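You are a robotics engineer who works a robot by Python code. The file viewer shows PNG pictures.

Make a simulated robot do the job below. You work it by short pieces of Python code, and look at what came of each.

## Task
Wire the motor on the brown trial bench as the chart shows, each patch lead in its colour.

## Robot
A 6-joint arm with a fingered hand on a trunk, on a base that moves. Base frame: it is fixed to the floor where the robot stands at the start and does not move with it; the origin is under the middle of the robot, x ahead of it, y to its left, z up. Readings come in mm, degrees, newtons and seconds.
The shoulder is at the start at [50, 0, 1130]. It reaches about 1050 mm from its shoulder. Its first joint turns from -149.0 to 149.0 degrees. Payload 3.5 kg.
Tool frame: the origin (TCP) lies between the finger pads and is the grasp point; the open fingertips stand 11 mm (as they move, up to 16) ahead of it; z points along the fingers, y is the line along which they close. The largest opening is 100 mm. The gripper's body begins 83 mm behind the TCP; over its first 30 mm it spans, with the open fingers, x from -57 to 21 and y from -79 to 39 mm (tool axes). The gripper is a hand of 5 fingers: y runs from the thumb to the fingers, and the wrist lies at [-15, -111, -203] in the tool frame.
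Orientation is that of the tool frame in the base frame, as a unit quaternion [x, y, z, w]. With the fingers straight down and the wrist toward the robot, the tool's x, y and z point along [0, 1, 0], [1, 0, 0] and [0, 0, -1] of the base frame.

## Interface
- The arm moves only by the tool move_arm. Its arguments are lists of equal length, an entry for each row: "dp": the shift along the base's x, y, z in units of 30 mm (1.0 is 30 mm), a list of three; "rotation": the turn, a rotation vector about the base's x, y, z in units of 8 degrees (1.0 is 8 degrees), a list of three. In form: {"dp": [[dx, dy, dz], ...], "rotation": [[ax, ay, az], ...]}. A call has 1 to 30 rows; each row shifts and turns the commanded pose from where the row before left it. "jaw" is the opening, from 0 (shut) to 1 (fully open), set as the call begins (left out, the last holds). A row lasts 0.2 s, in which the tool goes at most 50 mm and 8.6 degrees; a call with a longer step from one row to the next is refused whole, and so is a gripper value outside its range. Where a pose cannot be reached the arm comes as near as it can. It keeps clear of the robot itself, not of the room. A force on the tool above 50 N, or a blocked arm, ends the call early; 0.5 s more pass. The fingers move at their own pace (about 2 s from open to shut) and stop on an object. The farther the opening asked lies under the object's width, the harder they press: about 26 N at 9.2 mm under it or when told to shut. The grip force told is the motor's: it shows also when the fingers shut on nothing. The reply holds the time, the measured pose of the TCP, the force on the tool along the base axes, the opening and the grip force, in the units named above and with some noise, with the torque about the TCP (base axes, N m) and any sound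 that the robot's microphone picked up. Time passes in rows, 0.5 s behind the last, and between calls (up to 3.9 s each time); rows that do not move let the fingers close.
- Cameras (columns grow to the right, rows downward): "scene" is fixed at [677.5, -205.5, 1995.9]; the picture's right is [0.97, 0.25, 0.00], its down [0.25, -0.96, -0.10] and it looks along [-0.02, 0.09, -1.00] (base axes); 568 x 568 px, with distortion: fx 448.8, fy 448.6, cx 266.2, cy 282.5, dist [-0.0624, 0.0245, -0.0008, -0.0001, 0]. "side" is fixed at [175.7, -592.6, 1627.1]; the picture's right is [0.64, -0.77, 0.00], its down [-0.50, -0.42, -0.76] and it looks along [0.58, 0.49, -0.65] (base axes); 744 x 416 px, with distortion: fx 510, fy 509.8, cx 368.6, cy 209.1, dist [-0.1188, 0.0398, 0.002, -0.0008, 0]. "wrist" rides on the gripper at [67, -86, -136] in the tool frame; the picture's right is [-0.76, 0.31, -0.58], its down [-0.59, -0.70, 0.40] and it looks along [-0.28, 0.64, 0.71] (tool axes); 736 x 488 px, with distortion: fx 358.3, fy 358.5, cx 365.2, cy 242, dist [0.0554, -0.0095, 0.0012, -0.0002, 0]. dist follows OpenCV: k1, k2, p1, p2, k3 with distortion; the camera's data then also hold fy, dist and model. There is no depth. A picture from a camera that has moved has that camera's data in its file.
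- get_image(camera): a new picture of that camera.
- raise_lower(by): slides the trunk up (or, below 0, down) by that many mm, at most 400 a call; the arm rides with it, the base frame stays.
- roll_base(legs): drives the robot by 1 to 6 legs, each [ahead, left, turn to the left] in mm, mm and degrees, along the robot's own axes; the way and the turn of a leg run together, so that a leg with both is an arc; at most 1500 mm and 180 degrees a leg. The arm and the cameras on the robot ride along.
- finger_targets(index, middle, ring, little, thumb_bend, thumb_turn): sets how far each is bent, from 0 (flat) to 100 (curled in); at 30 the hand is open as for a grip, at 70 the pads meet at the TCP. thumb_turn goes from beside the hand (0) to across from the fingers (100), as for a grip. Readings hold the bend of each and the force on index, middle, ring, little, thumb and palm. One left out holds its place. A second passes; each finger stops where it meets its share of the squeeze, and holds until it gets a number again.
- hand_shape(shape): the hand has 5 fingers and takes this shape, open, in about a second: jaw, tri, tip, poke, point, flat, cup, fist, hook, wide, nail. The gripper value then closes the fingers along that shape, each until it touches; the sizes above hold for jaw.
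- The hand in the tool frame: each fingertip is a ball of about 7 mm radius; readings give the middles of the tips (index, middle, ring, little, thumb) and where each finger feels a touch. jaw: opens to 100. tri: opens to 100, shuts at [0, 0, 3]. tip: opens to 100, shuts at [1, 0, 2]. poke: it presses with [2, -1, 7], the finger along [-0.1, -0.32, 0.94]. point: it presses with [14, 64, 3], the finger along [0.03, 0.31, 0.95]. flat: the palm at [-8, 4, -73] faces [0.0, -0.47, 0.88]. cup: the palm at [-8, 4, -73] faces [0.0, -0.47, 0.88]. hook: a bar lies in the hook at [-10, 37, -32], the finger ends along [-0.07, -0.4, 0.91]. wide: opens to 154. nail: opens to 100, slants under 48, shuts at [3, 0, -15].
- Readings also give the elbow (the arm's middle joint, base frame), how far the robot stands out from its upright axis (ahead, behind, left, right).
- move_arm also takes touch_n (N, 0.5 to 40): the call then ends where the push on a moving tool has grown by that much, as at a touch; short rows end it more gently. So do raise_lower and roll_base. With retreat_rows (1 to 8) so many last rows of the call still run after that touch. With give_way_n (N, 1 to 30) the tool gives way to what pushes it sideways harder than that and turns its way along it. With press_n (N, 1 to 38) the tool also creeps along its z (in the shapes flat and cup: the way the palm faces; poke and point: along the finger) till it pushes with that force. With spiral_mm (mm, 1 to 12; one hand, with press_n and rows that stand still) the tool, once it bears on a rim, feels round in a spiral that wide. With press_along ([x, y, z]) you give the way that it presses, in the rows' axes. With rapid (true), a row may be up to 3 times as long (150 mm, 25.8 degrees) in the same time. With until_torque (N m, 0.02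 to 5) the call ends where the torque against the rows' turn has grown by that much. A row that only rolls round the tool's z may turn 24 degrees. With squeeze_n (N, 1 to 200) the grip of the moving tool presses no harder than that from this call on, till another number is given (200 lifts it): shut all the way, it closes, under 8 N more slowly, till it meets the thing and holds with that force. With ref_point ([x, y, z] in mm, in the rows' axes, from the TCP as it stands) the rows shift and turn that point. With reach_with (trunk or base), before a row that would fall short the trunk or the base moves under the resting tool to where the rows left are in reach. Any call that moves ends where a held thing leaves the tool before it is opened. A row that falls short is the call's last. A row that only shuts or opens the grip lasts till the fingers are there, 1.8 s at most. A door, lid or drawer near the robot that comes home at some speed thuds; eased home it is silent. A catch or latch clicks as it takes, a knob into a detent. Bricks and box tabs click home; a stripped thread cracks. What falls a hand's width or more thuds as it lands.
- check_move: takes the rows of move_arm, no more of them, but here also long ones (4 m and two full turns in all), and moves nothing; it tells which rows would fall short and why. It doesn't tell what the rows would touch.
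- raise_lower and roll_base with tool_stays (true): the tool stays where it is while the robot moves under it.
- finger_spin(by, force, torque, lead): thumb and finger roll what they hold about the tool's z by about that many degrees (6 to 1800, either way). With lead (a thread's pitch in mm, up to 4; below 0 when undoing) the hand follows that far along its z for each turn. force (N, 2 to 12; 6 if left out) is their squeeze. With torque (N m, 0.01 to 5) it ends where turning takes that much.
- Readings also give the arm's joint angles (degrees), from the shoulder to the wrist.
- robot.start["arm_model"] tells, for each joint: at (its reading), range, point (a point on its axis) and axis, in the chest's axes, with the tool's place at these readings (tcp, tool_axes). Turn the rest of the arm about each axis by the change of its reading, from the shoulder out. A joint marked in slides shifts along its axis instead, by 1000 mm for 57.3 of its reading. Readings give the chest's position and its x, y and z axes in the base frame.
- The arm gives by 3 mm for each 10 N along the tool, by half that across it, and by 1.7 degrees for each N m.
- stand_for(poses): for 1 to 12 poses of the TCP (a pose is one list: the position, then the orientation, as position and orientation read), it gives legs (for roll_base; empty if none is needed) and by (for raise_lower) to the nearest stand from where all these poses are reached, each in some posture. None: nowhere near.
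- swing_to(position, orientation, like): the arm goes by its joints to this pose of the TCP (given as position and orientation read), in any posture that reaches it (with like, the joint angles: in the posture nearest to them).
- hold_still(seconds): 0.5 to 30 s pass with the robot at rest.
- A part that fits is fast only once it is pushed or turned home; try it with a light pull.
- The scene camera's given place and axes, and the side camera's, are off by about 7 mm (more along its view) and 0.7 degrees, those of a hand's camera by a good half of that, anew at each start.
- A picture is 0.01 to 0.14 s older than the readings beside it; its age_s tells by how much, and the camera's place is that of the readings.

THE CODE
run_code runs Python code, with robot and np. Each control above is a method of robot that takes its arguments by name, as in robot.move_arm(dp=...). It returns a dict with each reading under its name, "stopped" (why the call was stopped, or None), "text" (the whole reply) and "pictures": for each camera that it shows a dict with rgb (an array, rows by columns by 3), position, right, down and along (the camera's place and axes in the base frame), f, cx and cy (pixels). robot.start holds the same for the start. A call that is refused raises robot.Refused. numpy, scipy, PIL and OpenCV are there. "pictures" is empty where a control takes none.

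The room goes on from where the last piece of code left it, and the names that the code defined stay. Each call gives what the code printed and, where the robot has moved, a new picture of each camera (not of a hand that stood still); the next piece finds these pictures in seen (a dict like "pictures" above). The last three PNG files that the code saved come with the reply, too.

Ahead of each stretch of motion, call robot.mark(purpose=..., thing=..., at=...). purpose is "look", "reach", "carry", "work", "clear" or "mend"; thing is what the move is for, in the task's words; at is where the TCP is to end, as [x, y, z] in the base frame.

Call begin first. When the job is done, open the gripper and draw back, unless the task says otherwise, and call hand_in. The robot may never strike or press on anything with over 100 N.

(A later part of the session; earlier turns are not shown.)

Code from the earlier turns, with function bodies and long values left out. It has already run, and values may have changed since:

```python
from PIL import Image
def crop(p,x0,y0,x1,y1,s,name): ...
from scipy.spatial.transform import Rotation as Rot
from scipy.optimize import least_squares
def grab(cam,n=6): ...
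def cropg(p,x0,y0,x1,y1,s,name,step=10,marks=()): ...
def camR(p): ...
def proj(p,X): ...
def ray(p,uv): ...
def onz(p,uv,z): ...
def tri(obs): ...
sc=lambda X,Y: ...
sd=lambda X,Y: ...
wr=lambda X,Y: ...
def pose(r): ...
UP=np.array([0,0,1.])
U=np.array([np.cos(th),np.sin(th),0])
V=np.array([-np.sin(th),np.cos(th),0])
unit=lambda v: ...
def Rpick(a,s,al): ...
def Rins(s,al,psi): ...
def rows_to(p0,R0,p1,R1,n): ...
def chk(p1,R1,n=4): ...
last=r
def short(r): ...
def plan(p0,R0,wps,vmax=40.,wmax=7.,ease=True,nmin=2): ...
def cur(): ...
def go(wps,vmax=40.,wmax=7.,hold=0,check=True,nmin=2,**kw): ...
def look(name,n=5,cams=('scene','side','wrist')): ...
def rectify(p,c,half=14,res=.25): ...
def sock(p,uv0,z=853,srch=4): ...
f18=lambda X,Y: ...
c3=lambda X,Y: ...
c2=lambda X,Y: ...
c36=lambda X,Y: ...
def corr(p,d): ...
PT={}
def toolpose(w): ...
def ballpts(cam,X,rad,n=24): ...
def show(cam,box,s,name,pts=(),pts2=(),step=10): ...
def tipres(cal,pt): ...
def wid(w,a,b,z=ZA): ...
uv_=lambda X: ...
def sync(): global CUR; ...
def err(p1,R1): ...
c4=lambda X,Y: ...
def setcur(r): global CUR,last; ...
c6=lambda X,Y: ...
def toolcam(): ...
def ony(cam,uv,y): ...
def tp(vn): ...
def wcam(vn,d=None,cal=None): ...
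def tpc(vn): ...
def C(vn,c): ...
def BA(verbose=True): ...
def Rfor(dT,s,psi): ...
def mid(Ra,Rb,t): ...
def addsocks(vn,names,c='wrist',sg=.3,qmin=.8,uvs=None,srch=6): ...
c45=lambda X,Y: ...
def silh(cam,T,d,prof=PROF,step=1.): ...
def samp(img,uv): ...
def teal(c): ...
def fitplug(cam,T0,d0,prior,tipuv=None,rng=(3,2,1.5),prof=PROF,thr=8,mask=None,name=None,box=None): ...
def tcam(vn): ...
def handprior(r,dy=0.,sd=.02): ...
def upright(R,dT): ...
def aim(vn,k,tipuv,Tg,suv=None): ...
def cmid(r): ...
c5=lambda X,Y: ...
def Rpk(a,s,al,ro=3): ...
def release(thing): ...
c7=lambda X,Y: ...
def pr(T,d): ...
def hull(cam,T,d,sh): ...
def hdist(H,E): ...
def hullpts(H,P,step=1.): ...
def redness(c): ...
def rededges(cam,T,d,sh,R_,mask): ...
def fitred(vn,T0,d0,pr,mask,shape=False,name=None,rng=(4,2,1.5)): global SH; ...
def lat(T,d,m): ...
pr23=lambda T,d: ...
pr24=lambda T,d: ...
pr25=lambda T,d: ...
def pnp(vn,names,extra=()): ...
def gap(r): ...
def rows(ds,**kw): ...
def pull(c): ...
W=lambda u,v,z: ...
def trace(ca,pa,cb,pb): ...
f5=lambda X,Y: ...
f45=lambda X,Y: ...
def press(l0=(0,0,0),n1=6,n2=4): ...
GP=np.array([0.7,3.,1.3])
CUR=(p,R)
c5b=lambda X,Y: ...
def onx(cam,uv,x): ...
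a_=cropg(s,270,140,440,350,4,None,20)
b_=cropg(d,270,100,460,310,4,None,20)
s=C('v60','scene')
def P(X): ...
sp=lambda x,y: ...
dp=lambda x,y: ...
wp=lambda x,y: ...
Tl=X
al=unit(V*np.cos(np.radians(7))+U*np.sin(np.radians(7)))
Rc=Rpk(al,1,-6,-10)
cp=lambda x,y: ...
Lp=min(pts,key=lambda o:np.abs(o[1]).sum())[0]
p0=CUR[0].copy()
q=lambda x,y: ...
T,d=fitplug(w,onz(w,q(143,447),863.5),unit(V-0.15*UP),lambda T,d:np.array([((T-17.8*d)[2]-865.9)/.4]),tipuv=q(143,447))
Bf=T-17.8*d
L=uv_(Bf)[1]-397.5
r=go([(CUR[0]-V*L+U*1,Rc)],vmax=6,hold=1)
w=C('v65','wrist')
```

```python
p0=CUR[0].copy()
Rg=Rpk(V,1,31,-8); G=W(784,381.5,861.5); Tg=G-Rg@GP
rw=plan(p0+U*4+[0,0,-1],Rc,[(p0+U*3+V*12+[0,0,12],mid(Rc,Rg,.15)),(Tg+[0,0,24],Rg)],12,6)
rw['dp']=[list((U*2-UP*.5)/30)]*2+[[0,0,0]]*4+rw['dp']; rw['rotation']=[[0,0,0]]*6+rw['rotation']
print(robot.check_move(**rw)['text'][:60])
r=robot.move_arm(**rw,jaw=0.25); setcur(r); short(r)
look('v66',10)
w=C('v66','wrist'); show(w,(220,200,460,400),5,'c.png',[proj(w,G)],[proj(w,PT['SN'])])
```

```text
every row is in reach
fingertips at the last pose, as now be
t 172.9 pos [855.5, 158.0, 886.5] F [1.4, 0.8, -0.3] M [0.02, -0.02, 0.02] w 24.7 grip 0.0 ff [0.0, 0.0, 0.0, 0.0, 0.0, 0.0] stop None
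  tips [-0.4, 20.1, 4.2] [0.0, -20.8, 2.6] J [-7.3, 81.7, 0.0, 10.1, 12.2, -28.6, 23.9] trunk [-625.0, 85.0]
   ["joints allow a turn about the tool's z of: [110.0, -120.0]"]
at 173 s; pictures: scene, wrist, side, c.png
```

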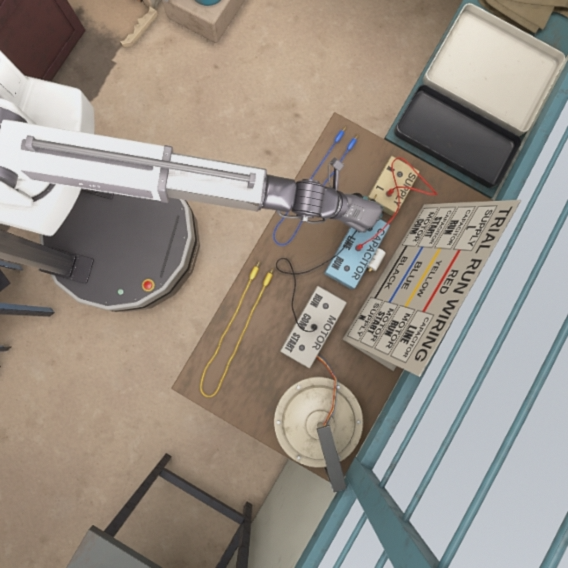

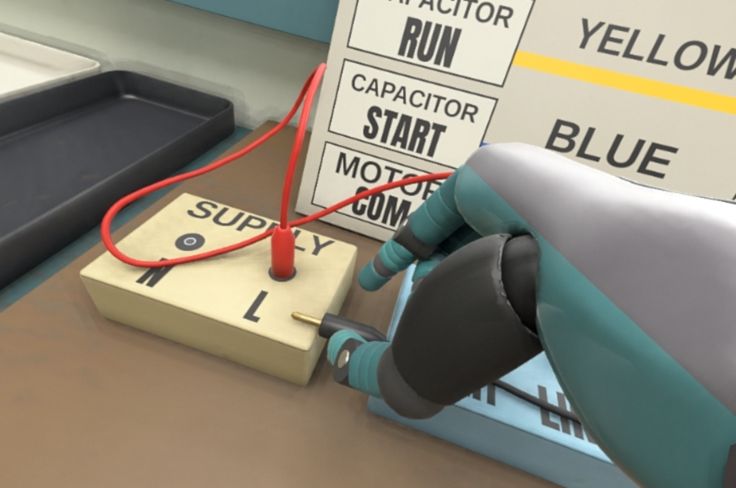

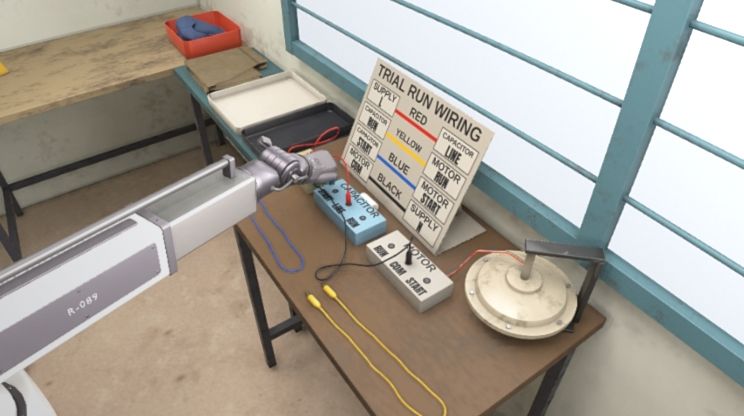

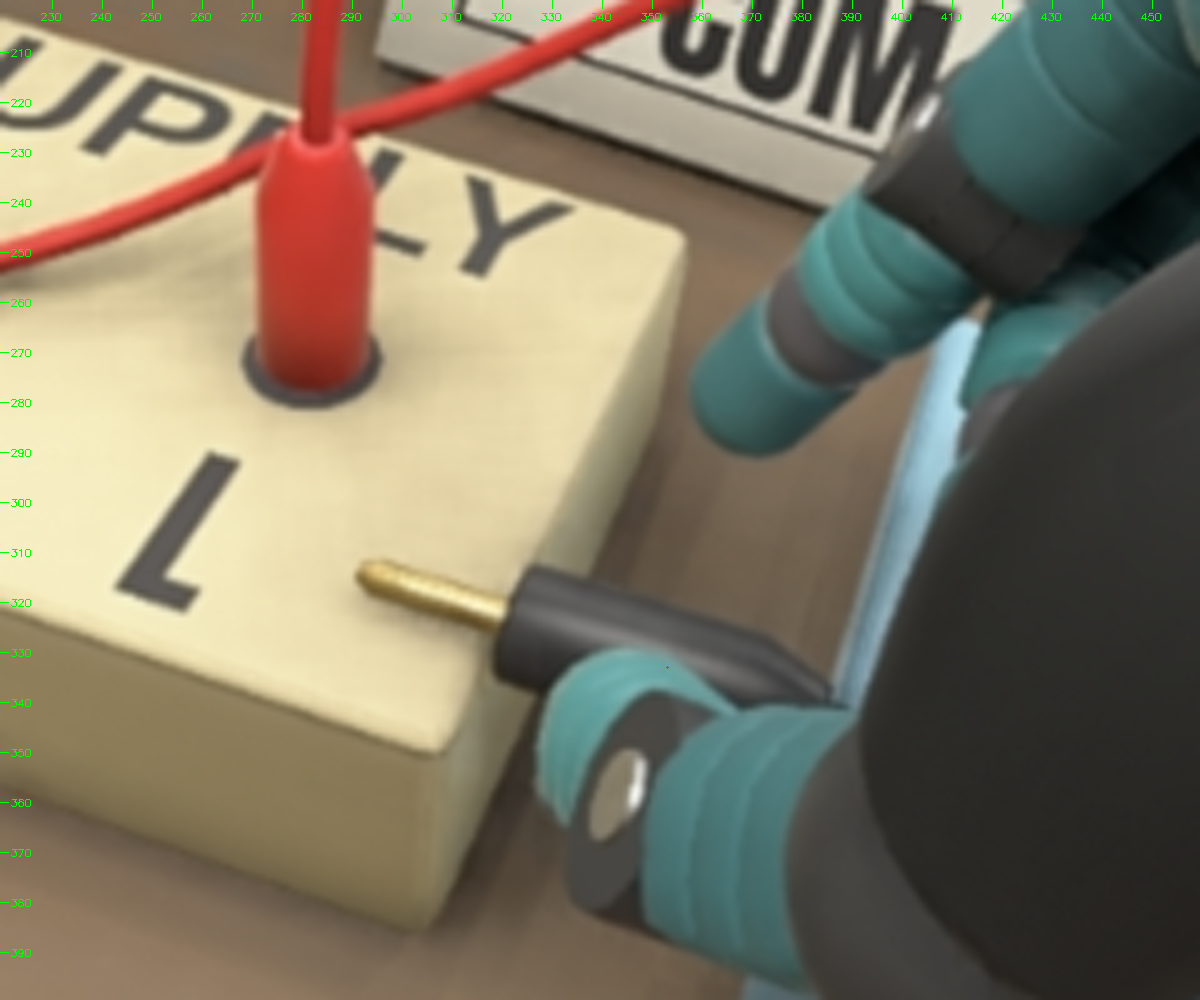

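```python
pnp('v66',['SN']); w=C('v66','wrist')
q=lambda x,y:np.array([220+x/5-.5,200+y/5-.5])
T,d=fitplug(w,onz(w,q(355,575),861.5),V,lambda T,d:np.array([((T-15*d)[2]-861.5)/.4,(d[2]-.0)/.04]),tipuv=q(355,575),name='f.png')
print(P(T),P(T-17.8*d),P(T-53*d),np.round(uv_(d),3))
p,R=tpc('v66'); dp_=p-CUR[0]; print(dp_)
a=unit([d[0],d[1],0]); Rg=Rpk(a,1,31,-8)
G=T-34*d; Tg=G-Rg@np.array([0.9,2.2,1.3])-dp_*.5
r=go([(Tg,Rg)],vmax=5,touch_n=3.)
look('v67')
w=C('v67','wrist'); show(w,(260,230,440,370),6,'c.png',[proj(w,T),proj(w,G)])
print('in tool',CUR[1].T@(G-CUR[0]))
```

```text
SN [ 0.91 -0.19] 0.92
pose fix [-0.18  0.35  0.    0.01  0.01  0.04]
fit tip [864.33 193.3  861.58] dir [0.23 0.97 0.01] n 54 dr [-0.21 -0.03]
[782.  415.9 861.6] [782.7 398.1 861.5] [784.2 362.9 861.3] [-0.04  1.  ]
[-0.18  0.35  0.  ]
t 174.6 pos [853.5, 159.1, 861.1] F [0.1, -0.9, 0.8] M [0.03, -0.05, 0.02] w 24.7 grip 0.2 ff [0.0, 0.1, 0.0, 0.1, 0.0, 0.1] stop None
  tips [-0.4, 20.1, 4.2] [0.0, -20.8, 2.6] J [-6.5, 79.6, 0.0, 10.5, 20.2, -28.1, 14.5] trunk [-625.0, 85.0]
   ["joints allow a turn about the tool's z of: [110.0, 0.0]"]
in tool [0.74 2.58 1.42]
at 175 s; pictures: scene, wrist, side, f.png, c.png
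```

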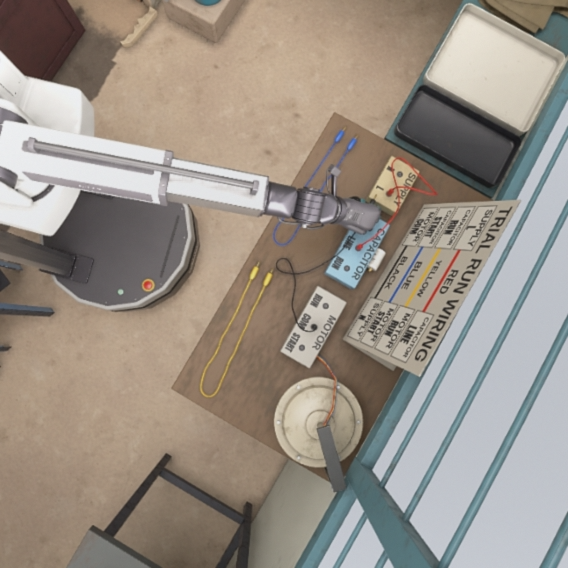

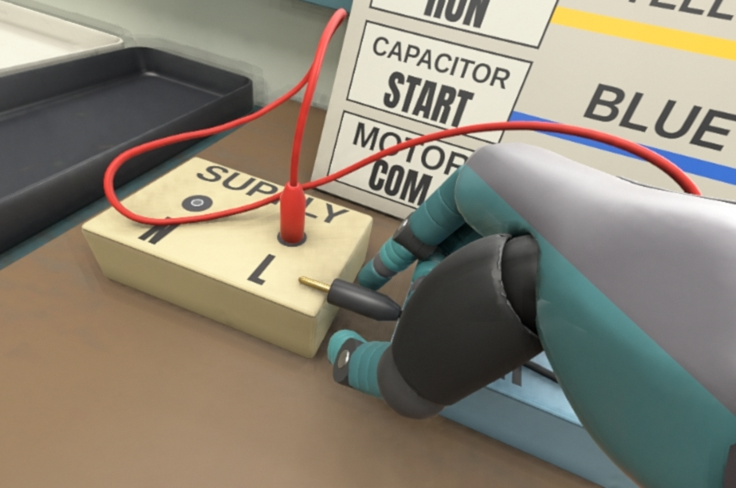

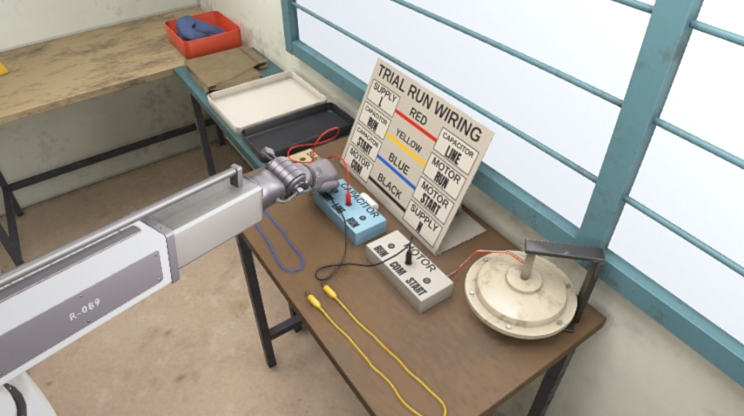

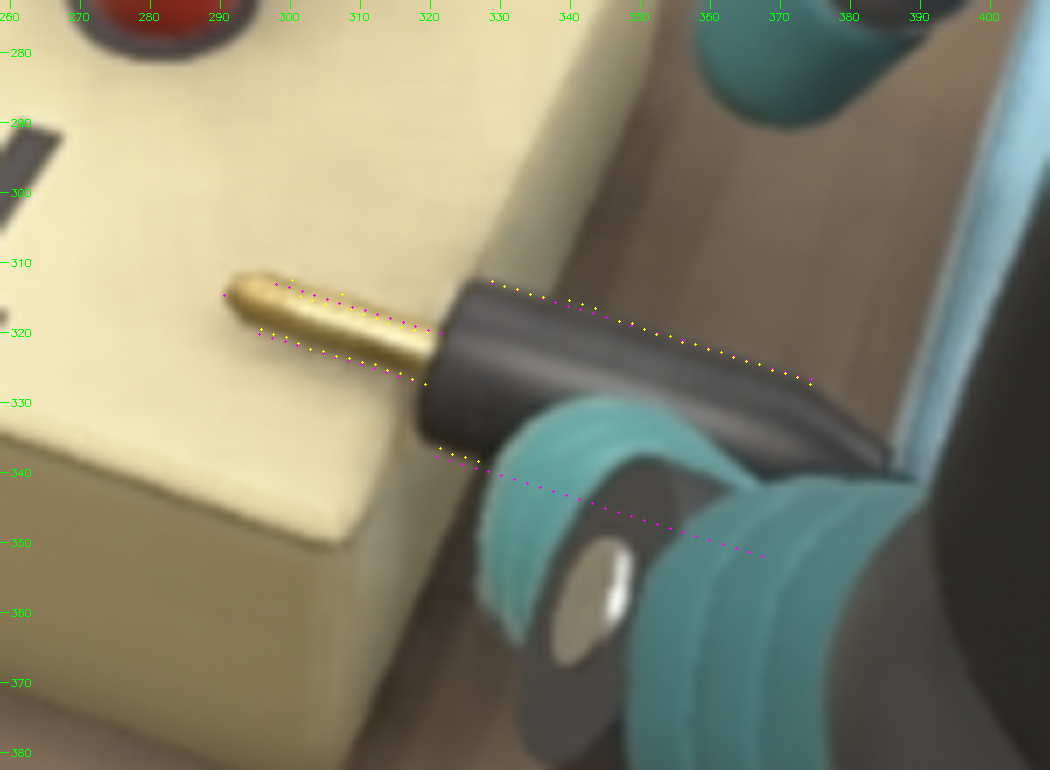

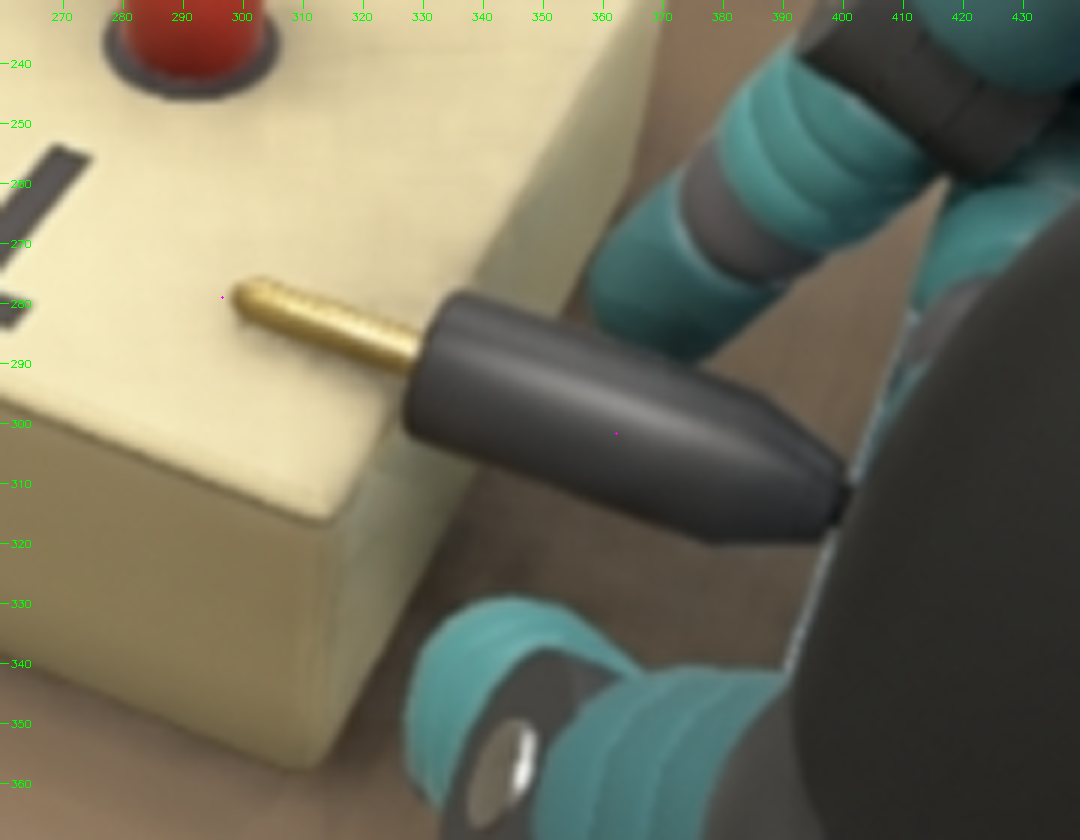

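```python
r=rows([[0,0,0]]*7,jaw=0.,squeeze_n=200); print(gap(r),r['bend'])
look('v68')
p,R=CUR; tc=tcam('v68'); m=cmid(r)
show(tc,(260,230,440,370),6,'c.png',[proj(tc,R.T@(T-p))])
```

```text
t 178.5 pos [853.5, 158.9, 861.1] F [-0.1, -0.4, -0.6] M [-0.01, -0.02, -0.01] w 7.7 grip 11.8 ff [9.1, 0.0, 0.0, 0.1, 9.3, 0.1] stop None
  tips [0.9, 14.9, 3.2] [1.0, -4.8, 0.9] J [-6.5, 79.6, 0.0, 10.5, 20.2, -28.1, 14.5] trunk [-625.0, 85.0]
   ['mean force: [0.03, 0.08, 0.02]', 'touch: [[1.6, 12.4, -0.4], -, -, -, [2.2, -1.2, 0.1]]', "joints allow a turn about the tool's z of: [110.0, 0.0]"]
19.7 [63.0, 98.0, 100.0, 100.0, 71.0, 100.0]
at 179 s; pictures: scene, wrist, side, c.png
```

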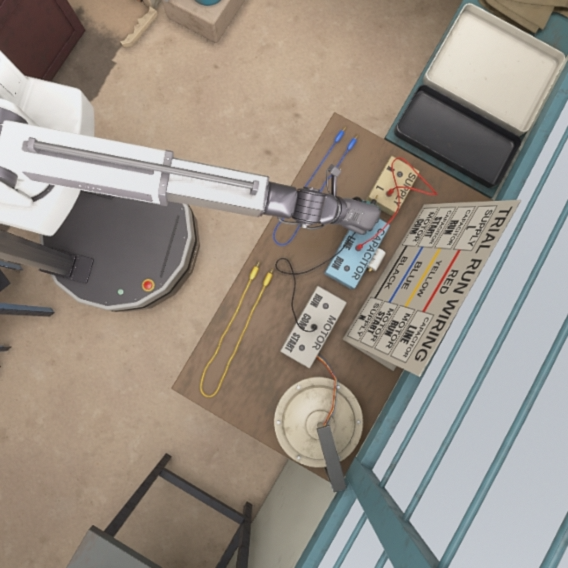

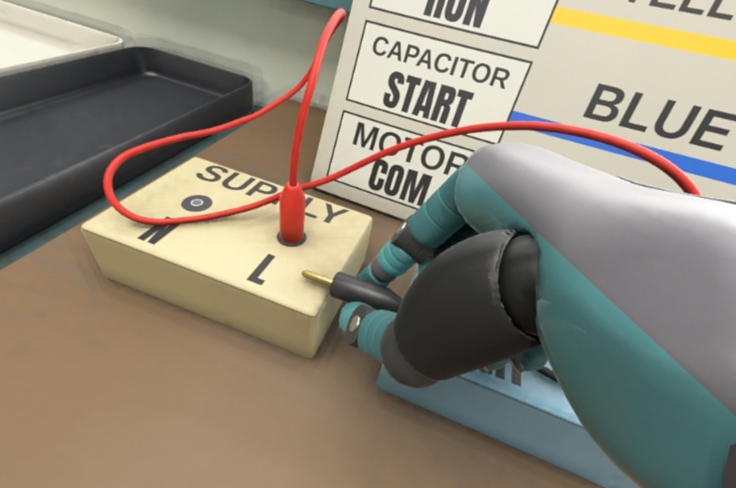

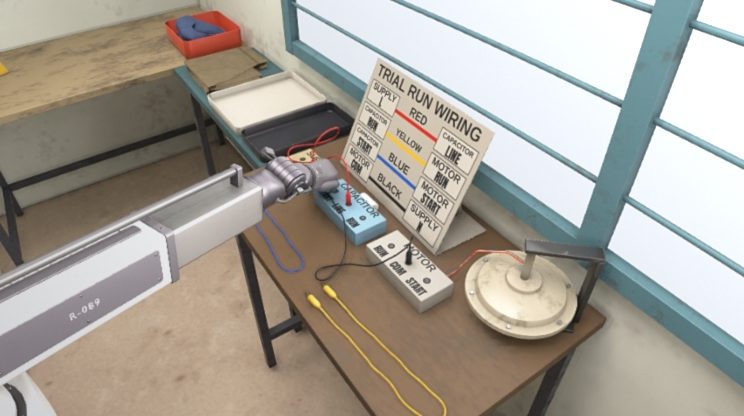

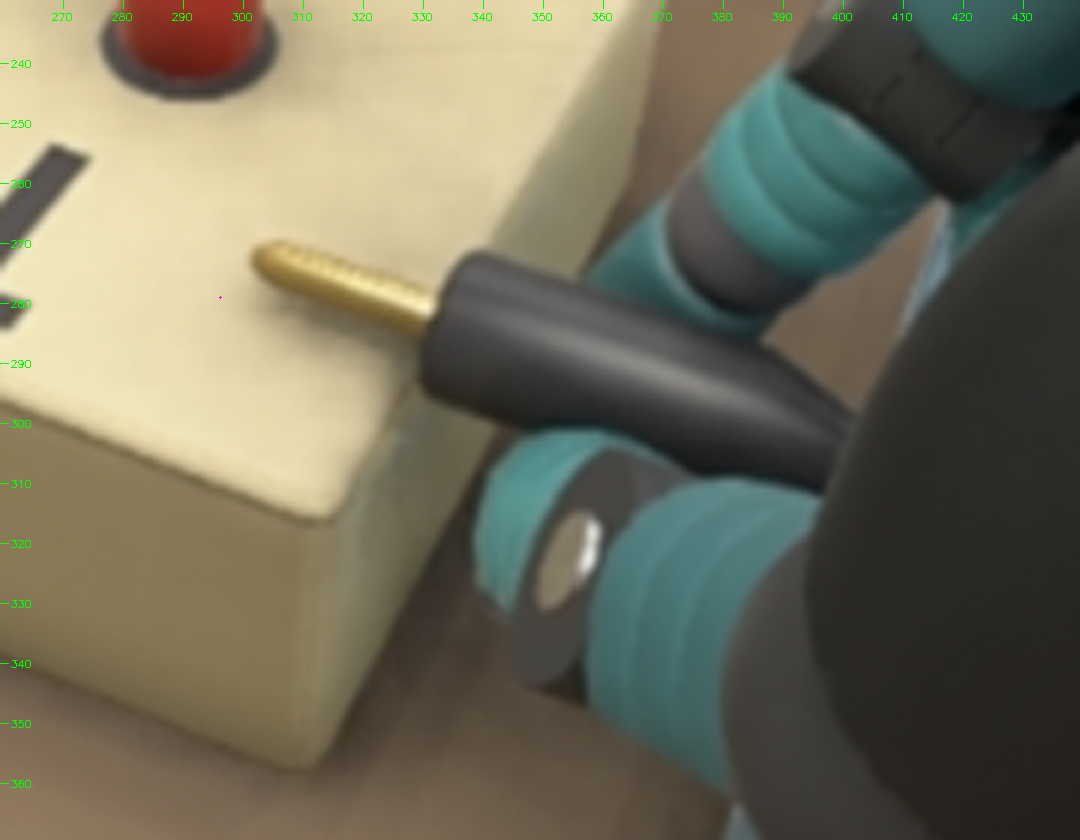

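```python
px=np.array([260+250/6-.5,230+253/6-.5])
T1,d1=fitplug(tc,ony(tc,px,m[1]),R.T@d,lambda T,d_:np.array([(lat(T,d_,m)[1])/.4,d_[1]/.03]),tipuv=px,name='f.png')
print(lat(T1,d1,m),(T1-m)@d1,'world tip',P(p+R@T1),R@d1)
Ri=Rfor(d1,1,70)
l=unit(-V-.25*U-.2*UP)
def rotv(ax,deg): return Rot.from_rotvec(unit(ax)*deg,degrees=True).as_matrix()
for nm,Rs in (('geo',[R,mid(R,Ri,.5),Ri]),('roll30',[R,rotv(U,-12)@rotv(V,-32)@R,Ri]),('roll45',[R,rotv(U,-15)@rotv(V,-48)@R,Ri])):
    out=[]
    for Ra,Rb in zip(Rs[:-1],Rs[1:]):
        for k in (.25,.5,.75,1):
            Rk=mid(Ra,Rb,k); mm=np.cross(-(Rk@d1),l); out.append(round(mm@Rk[:,1],2))
    print(nm,out,[round(Rot.from_matrix(b@a.T).magnitude()*57.3) for a,b in zip(Rs[:-1],Rs[1:])], [np.round((Rk@d1),2) for Rk in Rs])
```

```text
fit tip [30.3   5.61 16.11] dir [ 0.86 -0.    0.51] n 39 dr [-0.17 -0.2 ]
[ 0.34  0.04 -0.57] 32.715829332406535 world tip [784.5 414.7 864.4] [0.22 0.98 0.  ]
geo [np.float64(0.26), np.float64(0.34), np.float64(0.38), np.float64(0.39), np.float64(0.37), np.float64(0.31), np.float64(0.22), np.float64(0.1)] [52, 52] [array([0.22, 0.98, 0.  ]), array([-0.06,  0.72, -0.69]), array([-0., -0., -1.])]
roll30 [np.float64(0.15), np.float64(0.15), np.float64(0.15), np.float64(0.13), np.float64(0.23), np.float64(0.26), np.float64(0.21), np.float64(0.1)] [34, 81] [array([0.22, 0.98, 0.  ]), array([ 0.22,  0.95, -0.23]), array([-0., -0., -1.])]
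roll45 [np.float64(0.14), np.float64(0.12), np.float64(0.08), np.float64(0.04), np.float64(0.12), np.float64(0.16), np.float64(0.15), np.float64(0.1)] [50, 74] [array([0.22, 0.98, 0.  ]), array([ 0.22,  0.93, -0.29]), array([-0., -0., -1.])]
at 179 s; pictures: f.png
```

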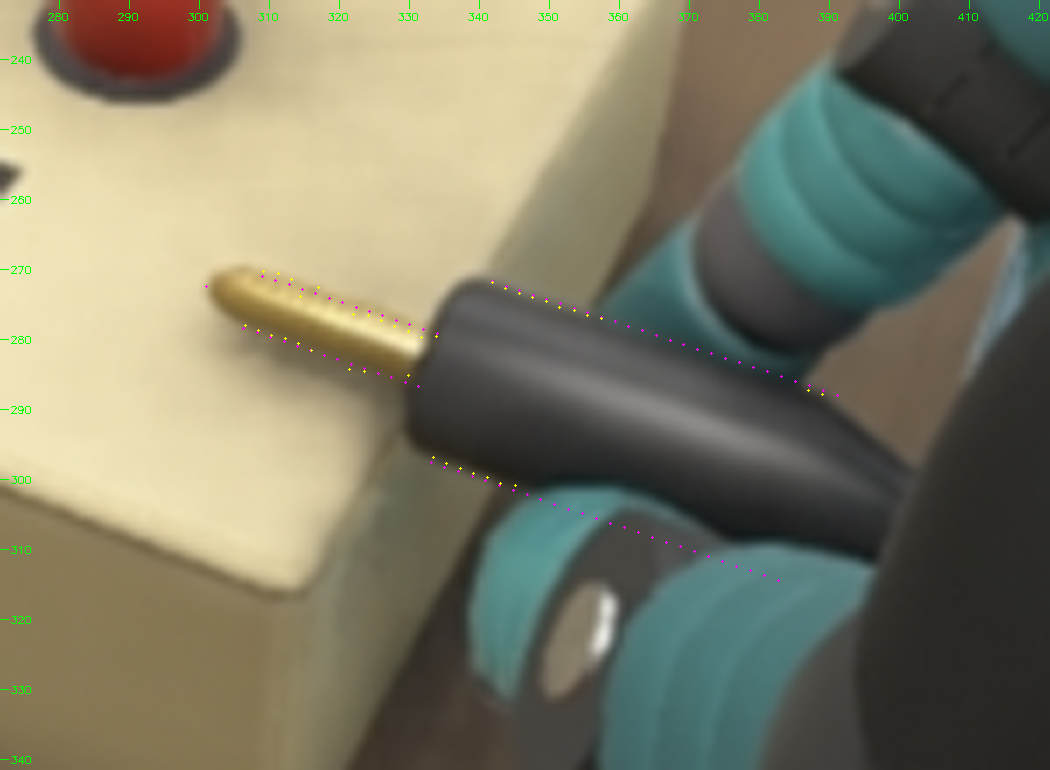

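```python
robot.mark(purpose='carry',thing='black lead, second plug to SUPPLY N',at=list(PT['SN']+[0,0,26]-Ri@T1))
p,R=CUR
R1=rotv(U,-13)@rotv(V,-38)@R; R2=mid(R1,Ri,.7)
Ph=PT['SN']+[0,0,26]-Ri@T1
wps=[(p+[0,0,16]-U*1,mid(R,R1,.2)),(W(768,425,903)-R1@m,R1),(W(785,476,921)-R2@m,R2),(Ph,Ri)]
r=go(wps,vmax=12,wmax=6,hold=2)
print(gap(r))
look('v69',8)
tc=tcam('v69'); w=C('v69','wrist'); show(tc,(200,170,460,380),5,'c.png',[proj(tc,T1)],[proj(w,PT['SN']),proj(w,PT['SL'])])
s=C('v69','scene'); d=C('v69','side')
a_=cropg(s,270,140,440,350,4,None,20); b_=cropg(d,270,100,460,310,4,None,20)
Image.fromarray(np.hstack([a_,b_])).save('s.png')
```

```text
NOT MOVED: would fall short: row 6, 7 (row 6: the arm can't take that pose from this posture; short by 4.0 mm and 2.0 degrees; another posture of the arm reaches the last pose; with reach_with the robot looks for a place from which the rows are in reach)
fingertips at the last pose, as now bent (base frame): [[920.0, 267.0, 917.0], [874.0, 264.0, 950.0], [869.0, 260.0, 967.0], [869.0, 264.0, 979.0], [908.0, 252.0, 917.0]]
Traceback (most recent call last):
  File "code105", line 7, in <module>
    print(gap(r))
          ~~~^^^
  File "code45", line 2, in gap
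    def gap(r): return r['fingertips'][0][1]-r['fingertips'][4][1]
                       ~^^^^^^^^^^^^^^
TypeError: 'NoneType' object is not subscriptable
at 179 s; pictures: scene, wrist, side
```

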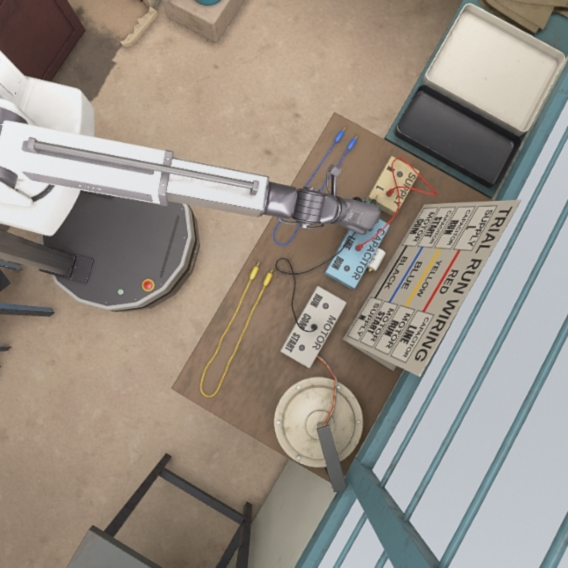

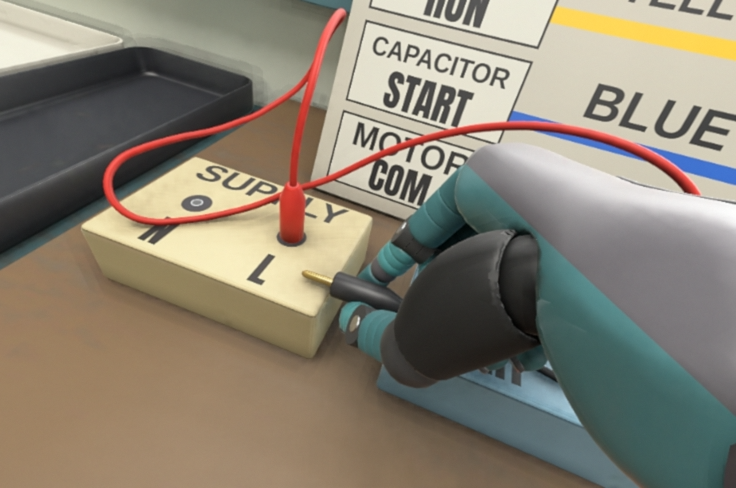

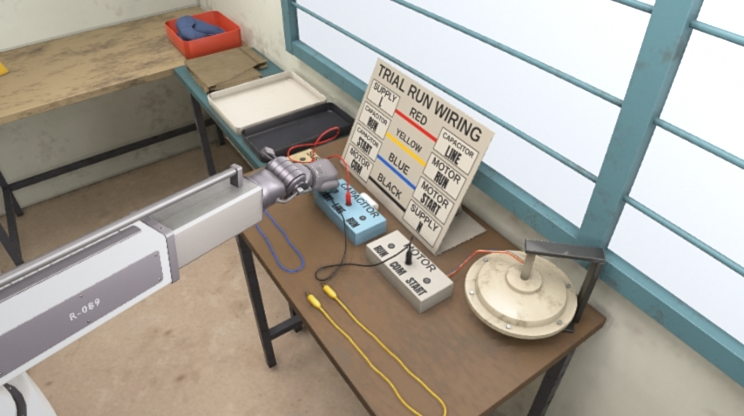

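```python
AM=robot.start['arm_model']; JI=[0,1,3,4,5,6]
def fk(q,chest=None):
    ch=np.array(last['chest position']) if chest is None else chest; CA=np.array(last['chest axes']).T
    M=np.eye(4)
    for j,i in enumerate(JI):
        dq=np.radians(q[j]-AM['at'][i]); ax=unit(AM['axis'][i]); pt=np.array(AM['point'][i]); E=np.eye(4)
        if AM['slides'][i]: E[:3,3]=ax*dq*1000
        else: E[:3,:3]=Rot.from_rotvec(ax*dq).as_matrix(); E[:3,3]=pt-E[:3,:3]@pt
        M=M@E
    pp=M[:3,:3]@np.array(AM['tcp'])+M[:3,3]; RR=M[:3,:3]@np.array(AM['tool_axes']).T
    return ch+CA@pp,CA@RR
def qnow(): return np.array(last['joint angles'])[JI]
def ik(q0,pp,RR,chest=None):
    f=lambda q:(lambda o:np.r_[o[0]-pp,Rot.from_matrix(o[1]@RR.T).as_rotvec()*200,(q-q0)*.01])(fk(q,chest))
    return least_squares(f,q0).x
def jpath(rw,q0=None,start=None,chest=None,verbose=False):
    q=qnow() if q0 is None else q0; pp,RR=start or CUR; Q=[q]
    for d_,r_ in zip(rw['dp'],rw['rotation']):
        for k in range(2):
            pp=pp+np.array(d_)*15; RR=Rot.from_rotvec(np.array(r_)*4,degrees=True).as_matrix()@RR; q=ik(q,pp,RR,chest)
        Q.append(q)
    Q=np.array(Q)
    if verbose: print(np.round(Q))
    print('rows',len(Q)-1,'min|J6|',np.abs(Q[:,4]).min().round(1),'max step',np.abs(np.diff(Q,axis=0)).max(0).round(1),'slide',Q[:,2].min().round(1),Q[:,2].max().round(1),'end',Q[-1].round())
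    return Q
print(fk(qnow())[0],CUR[0],Rot.from_matrix(fk(qnow())[1]@CUR[1].T).magnitude()*57.3)
for psi in (60,70):
  Ri=Rfor(d1,1,psi); Ph=PT['SN']+[0,0,26]-Ri@T1
  for pit,rol in ((13,38),(20,28),(25,25),(30,20)):
    R1=rotv(U,-pit)@rotv(V,-rol)@R; R2=mid(R1,Ri,.7)
    wps=[(p+[0,0,16]-U*1,mid(R,R1,.2)),(W(768,425,903)-R1@m,R1),(W(785,476,921)-R2@m,R2),(Ph,Ri)]
    rw=plan(*CUR,wps,12,6); print(psi,pit,rol,[round(np.cross(-(Rk@d1),l)@Rk[:,1],2) for Rk in [R1]+[mid(R1,Ri,k) for k in (.25,.5,.75,1)]],robot.check_move(**rw)['text'][:30]); jpath(rw)
```

```text
[854.76 159.76 860.85] [853.82 159.25 861.84] 0.06846955719459454
60 13 38 [np.float64(0.1), np.float64(0.23), np.float64(0.31), np.float64(0.32), np.float64(0.27)] would fall short: row 6, 7 (ro
rows 21 min|J6| 2.6 max step [ 1.4  1.1  0.8 68.8  5.2 64.9] slide 8.3 14.4 end [-24.  83.  14. -55. -32.  -8.]
60 20 28 [np.float64(0.26), np.float64(0.36), np.float64(0.39), np.float64(0.36), np.float64(0.27)] every row is in reach
fingerti
rows 19 min|J6| 13.5 max step [ 2.   0.8  0.7 16.7  3.3 12. ] slide 8.7 14.4 end [-24.  83.  14. -55. -32.  -8.]
60 25 25 [np.float64(0.35), np.float64(0.42), np.float64(0.43), np.float64(0.38), np.float64(0.27)] every row is in reach
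fingerti
rows 19 min|J6| 20.0 max step [ 2.   0.7  0.6 11.7  2.   6.8] slide 9.1 14.4 end [-24.  83.  14. -55. -32.  -8.]
60 30 20 [np.float64(0.45), np.float64(0.49), np.float64(0.47), np.float64(0.4), np.float64(0.27)] every row is in reach
fingerti
rows 19 min|J6| 27.3 max step [2.1 1.  0.6 9.3 0.9 4.4] slide 9.7 14.4 end [-24.  83.  14. -55. -32.  -8.]
70 13 38 [np.float64(0.1), np.float64(0.19), np.float64(0.22), np.float64(0.19), np.float64(0.1)] would fall short: row 6, 7 (ro
rows 21 min|J6| 2.6 max step [ 1.5  1.1  0.7 73.5  5.3 69.7] slide 8.3 13.5 end [-22.  83.  13. -40. -23. -26.]
70 20 28 [np.float64(0.26), np.float64(0.32), np.float64(0.31), np.float64(0.23), np.float64(0.1)] every row is in reach
fingerti
rows 20 min|J6| 13.2 max step [ 1.9  0.6  0.6 15.9  3.2 11.3] slide 8.7 13.5 end [-22.  83.  13. -40. -23. -26.]
70 25 25 [np.float64(0.35), np.float64(0.38), np.float64(0.35), np.float64(0.25), np.float64(0.1)] every row is in reach
fingerti
rows 20 min|J6| 19.6 max step [ 2.   0.7  0.5 11.5  1.9  6.7] slide 9.1 13.5 end [-22.  83.  13. -40. -23. -26.]
70 30 20 [np.float64(0.45), np.float64(0.45), np.float64(0.39), np.float64(0.27), np.float64(0.1)] every row is in reach
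fingerti
rows 19 min|J6| 22.5 max step [2.2 1.  0.5 9.8 0.9 6.4] slide 9.7 13.5 end [-22.  83.  13. -40. -23. -26.]
at 179 s; pictures: scene, wrist, side
```

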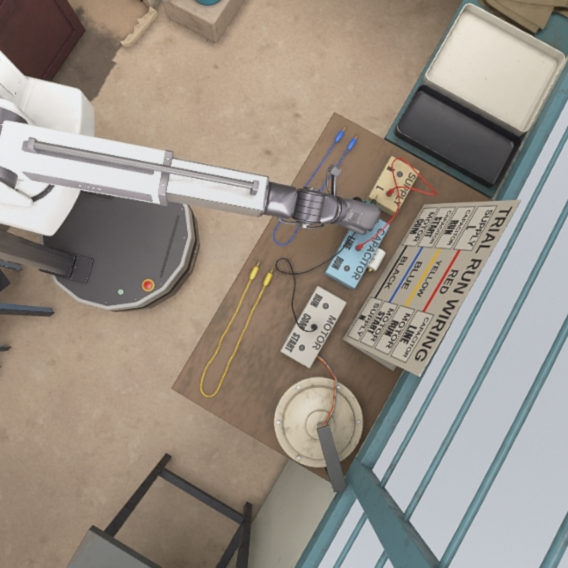

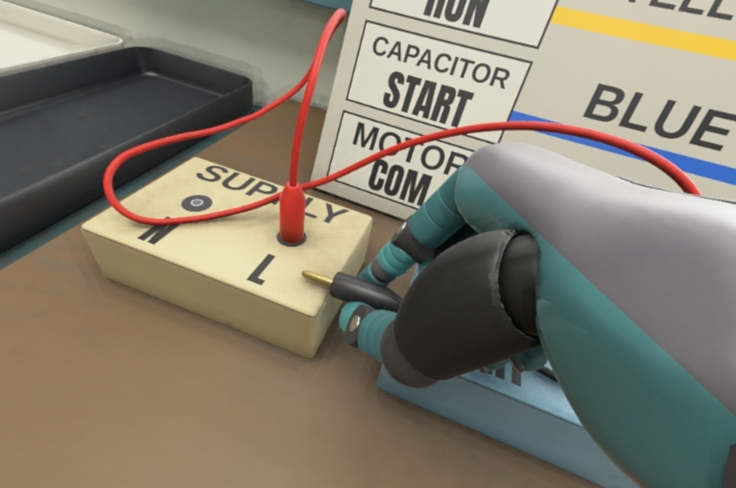

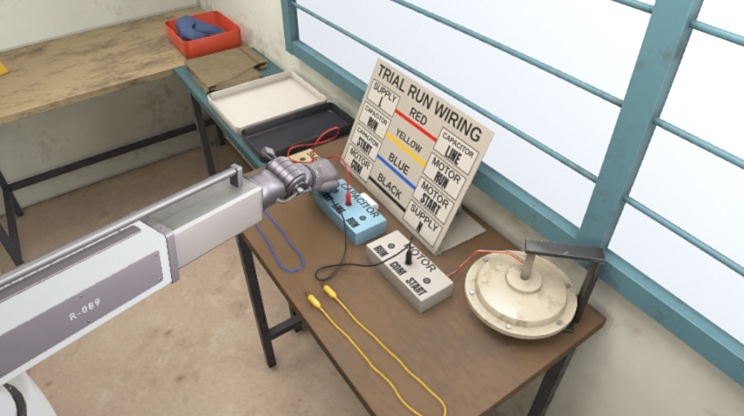

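```python
Ri=Rfor(d1,1,72); Ph=PT['SN']+[0,0,26]-Ri@T1
R1=rotv(U,-22)@rotv(V,-27)@R; R2=mid(R1,Ri,.7)
wps=[(p+[0,0,16]-U*1,mid(R,R1,.2)),(W(768,425,905)-R1@m,R1),(W(785,476,921)-R2@m,R2),(Ph,Ri)]
r=go(wps,vmax=11,wmax=5.5,hold=2)
print(gap(r))
look('v69',8)
tc=tcam('v69'); w=C('v69','wrist'); show(tc,(200,170,460,380),5,'c.png',[proj(tc,T1)],[proj(w,PT['SN']),proj(w,PT['SL'])])
s=C('v69','scene'); d=C('v69','side')
a_=cropg(s,270,140,440,350,4,None,20); b_=cropg(d,270,100,460,310,4,None,20)
Image.fromarray(np.hstack([a_,b_])).save('s.png')
```

```text
t 183.5 pos [909.9, 256.7, 919.6] F [-0.9, -1.4, 0.2] M [0.02, -0.01, 0.02] w 14.2 grip 11.6 ff [8.1, 0.1, 0.0, 0.0, 8.6, 0.0] stop None
  tips [1.2, 14.0, 2.9] [1.0, -4.8, 0.9] J [-21.0, 82.5, 0.0, 13.4, -35.0, -21.1, -31.4] trunk [-625.0, 85.0]
   ['mean force: [0.27, -0.56, -0.52]', 'touch: [[2.3, 11.2, -2.1], -, -, -, [2.6, -0.8, 0.2]]', "joints allow a turn about the tool's z of: [0.0, -70.0]"]
18.8
at 187 s; pictures: scene, wrist, side, c.png, s.png
```

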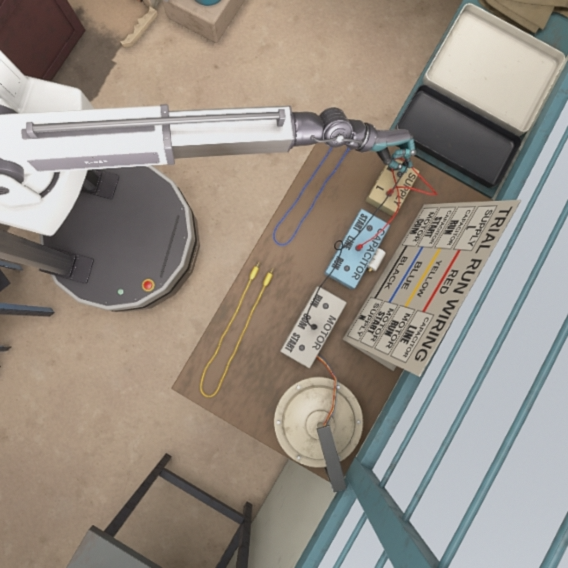

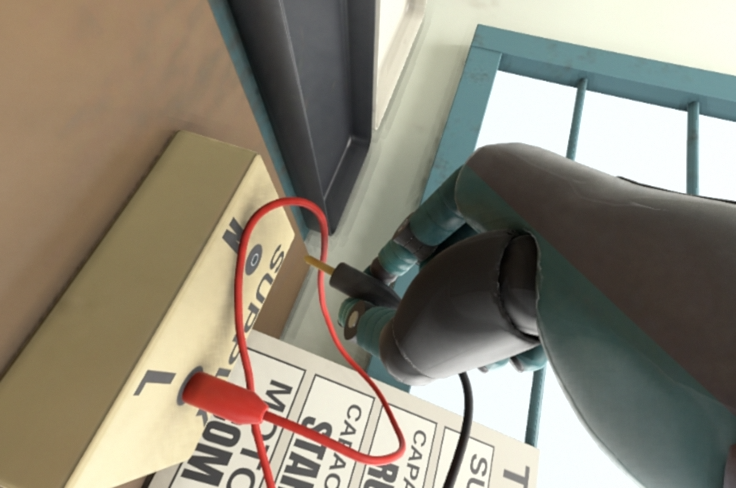

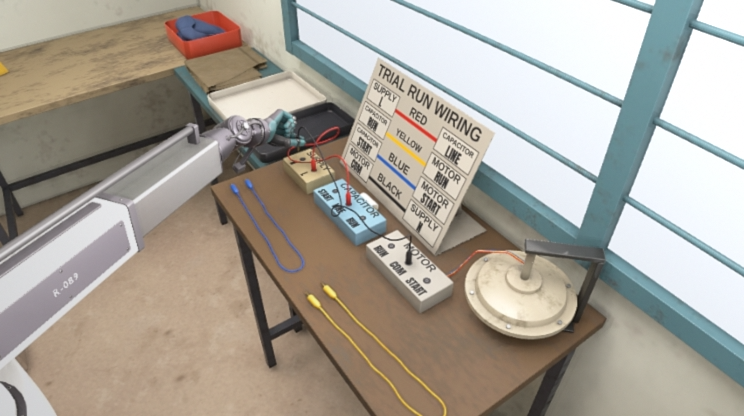

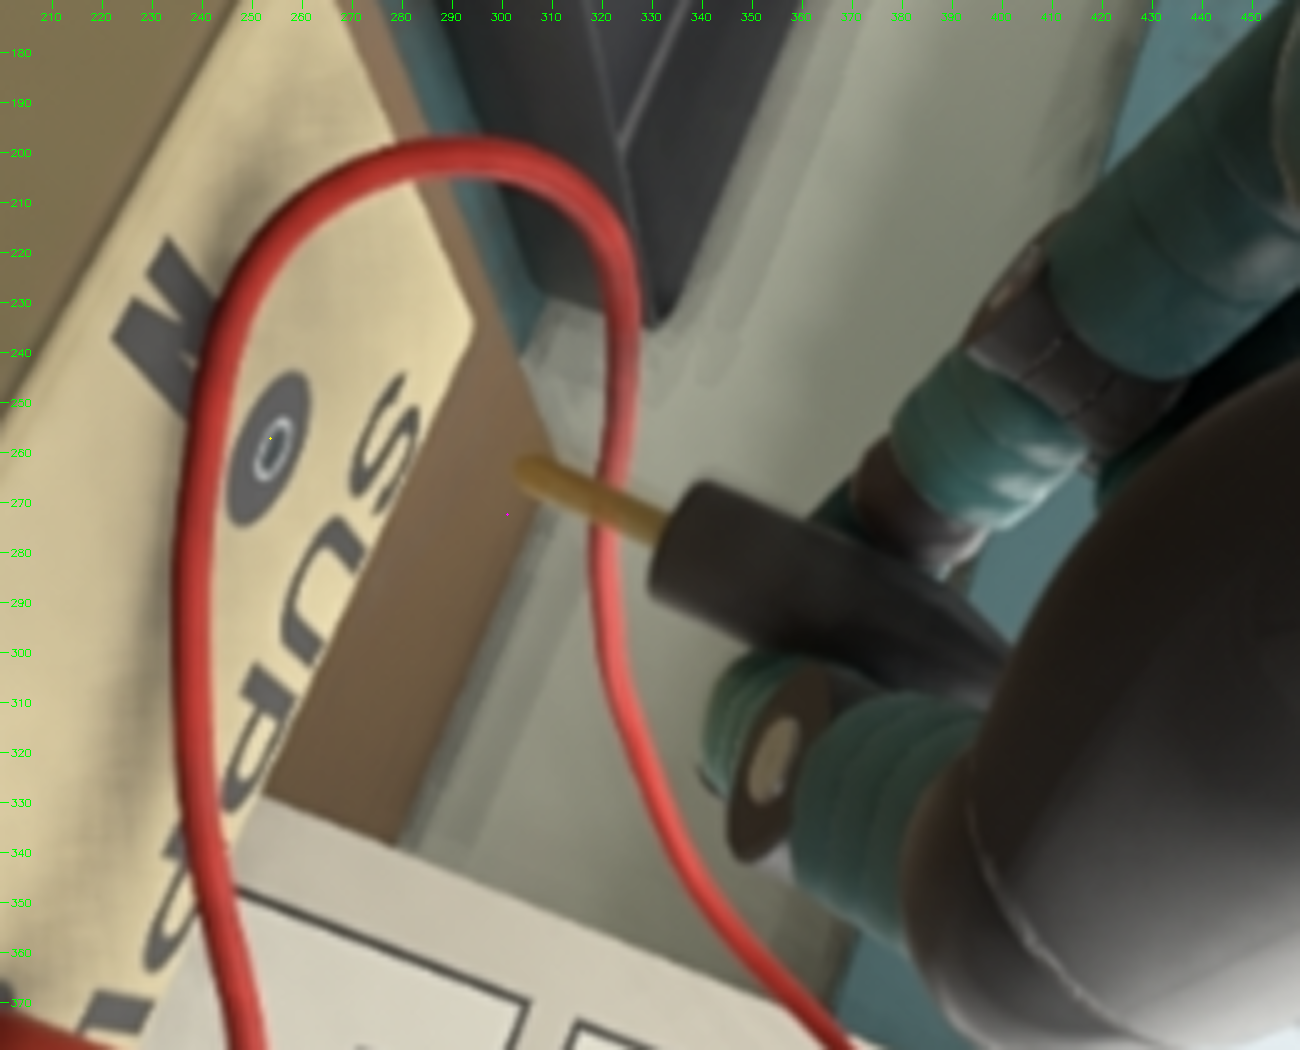

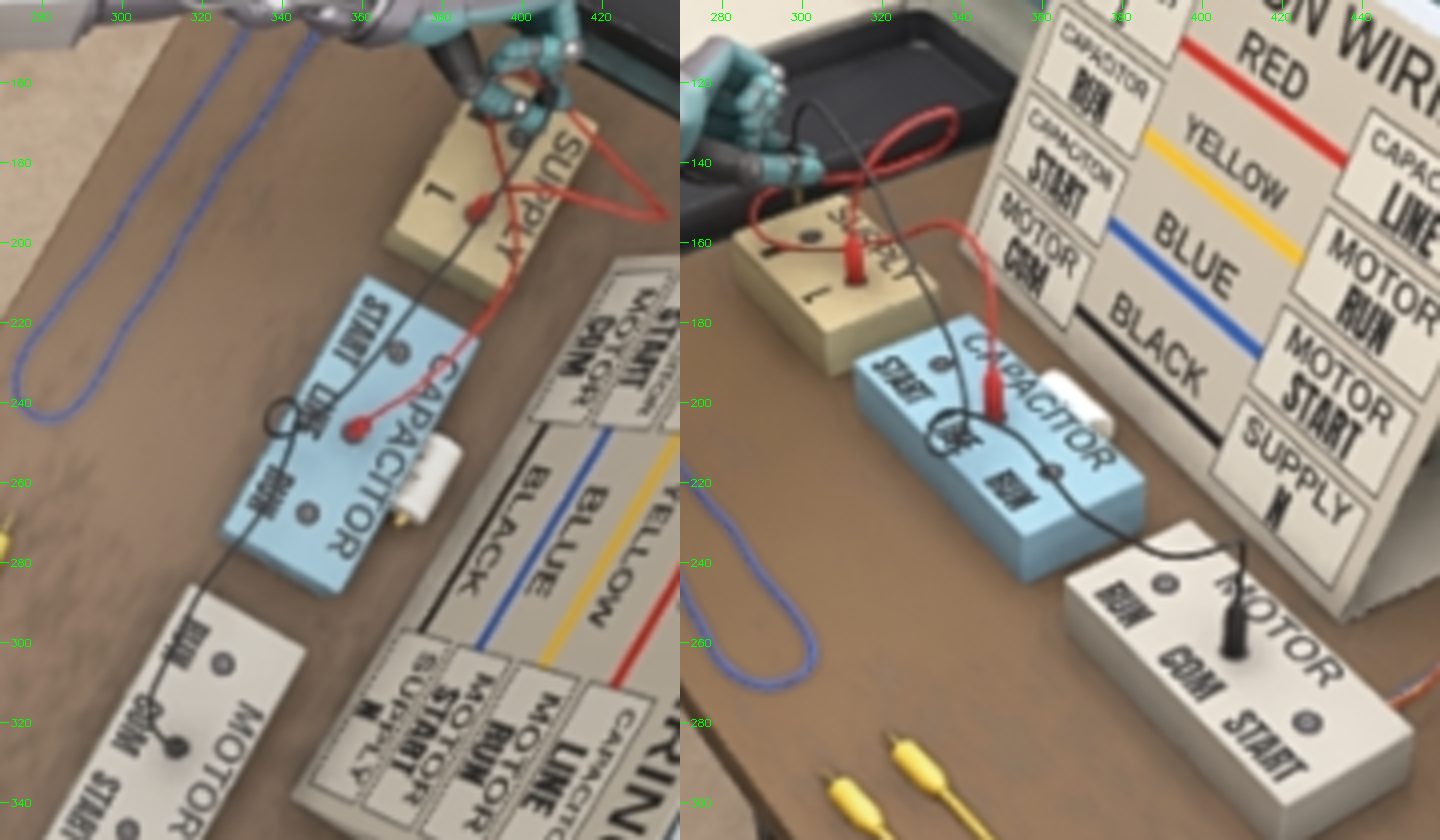

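```python
look('v70',10)
tc=tcam('v70'); w=C('v70','wrist'); show(tc,(230,220,410,350),7,'c.png',[proj(tc,T1)],[proj(w,PT['SN'])])
s=C('v70','scene'); d=C('v70','side')
a_=cropg(s,375,140,425,190,14,None,10); b_=cropg(d,275,115,325,165,14,None,10)
Image.fromarray(np.hstack([a_,b_])).save('s.png')
```

```text
at 189 s; pictures: c.png, s.png
```

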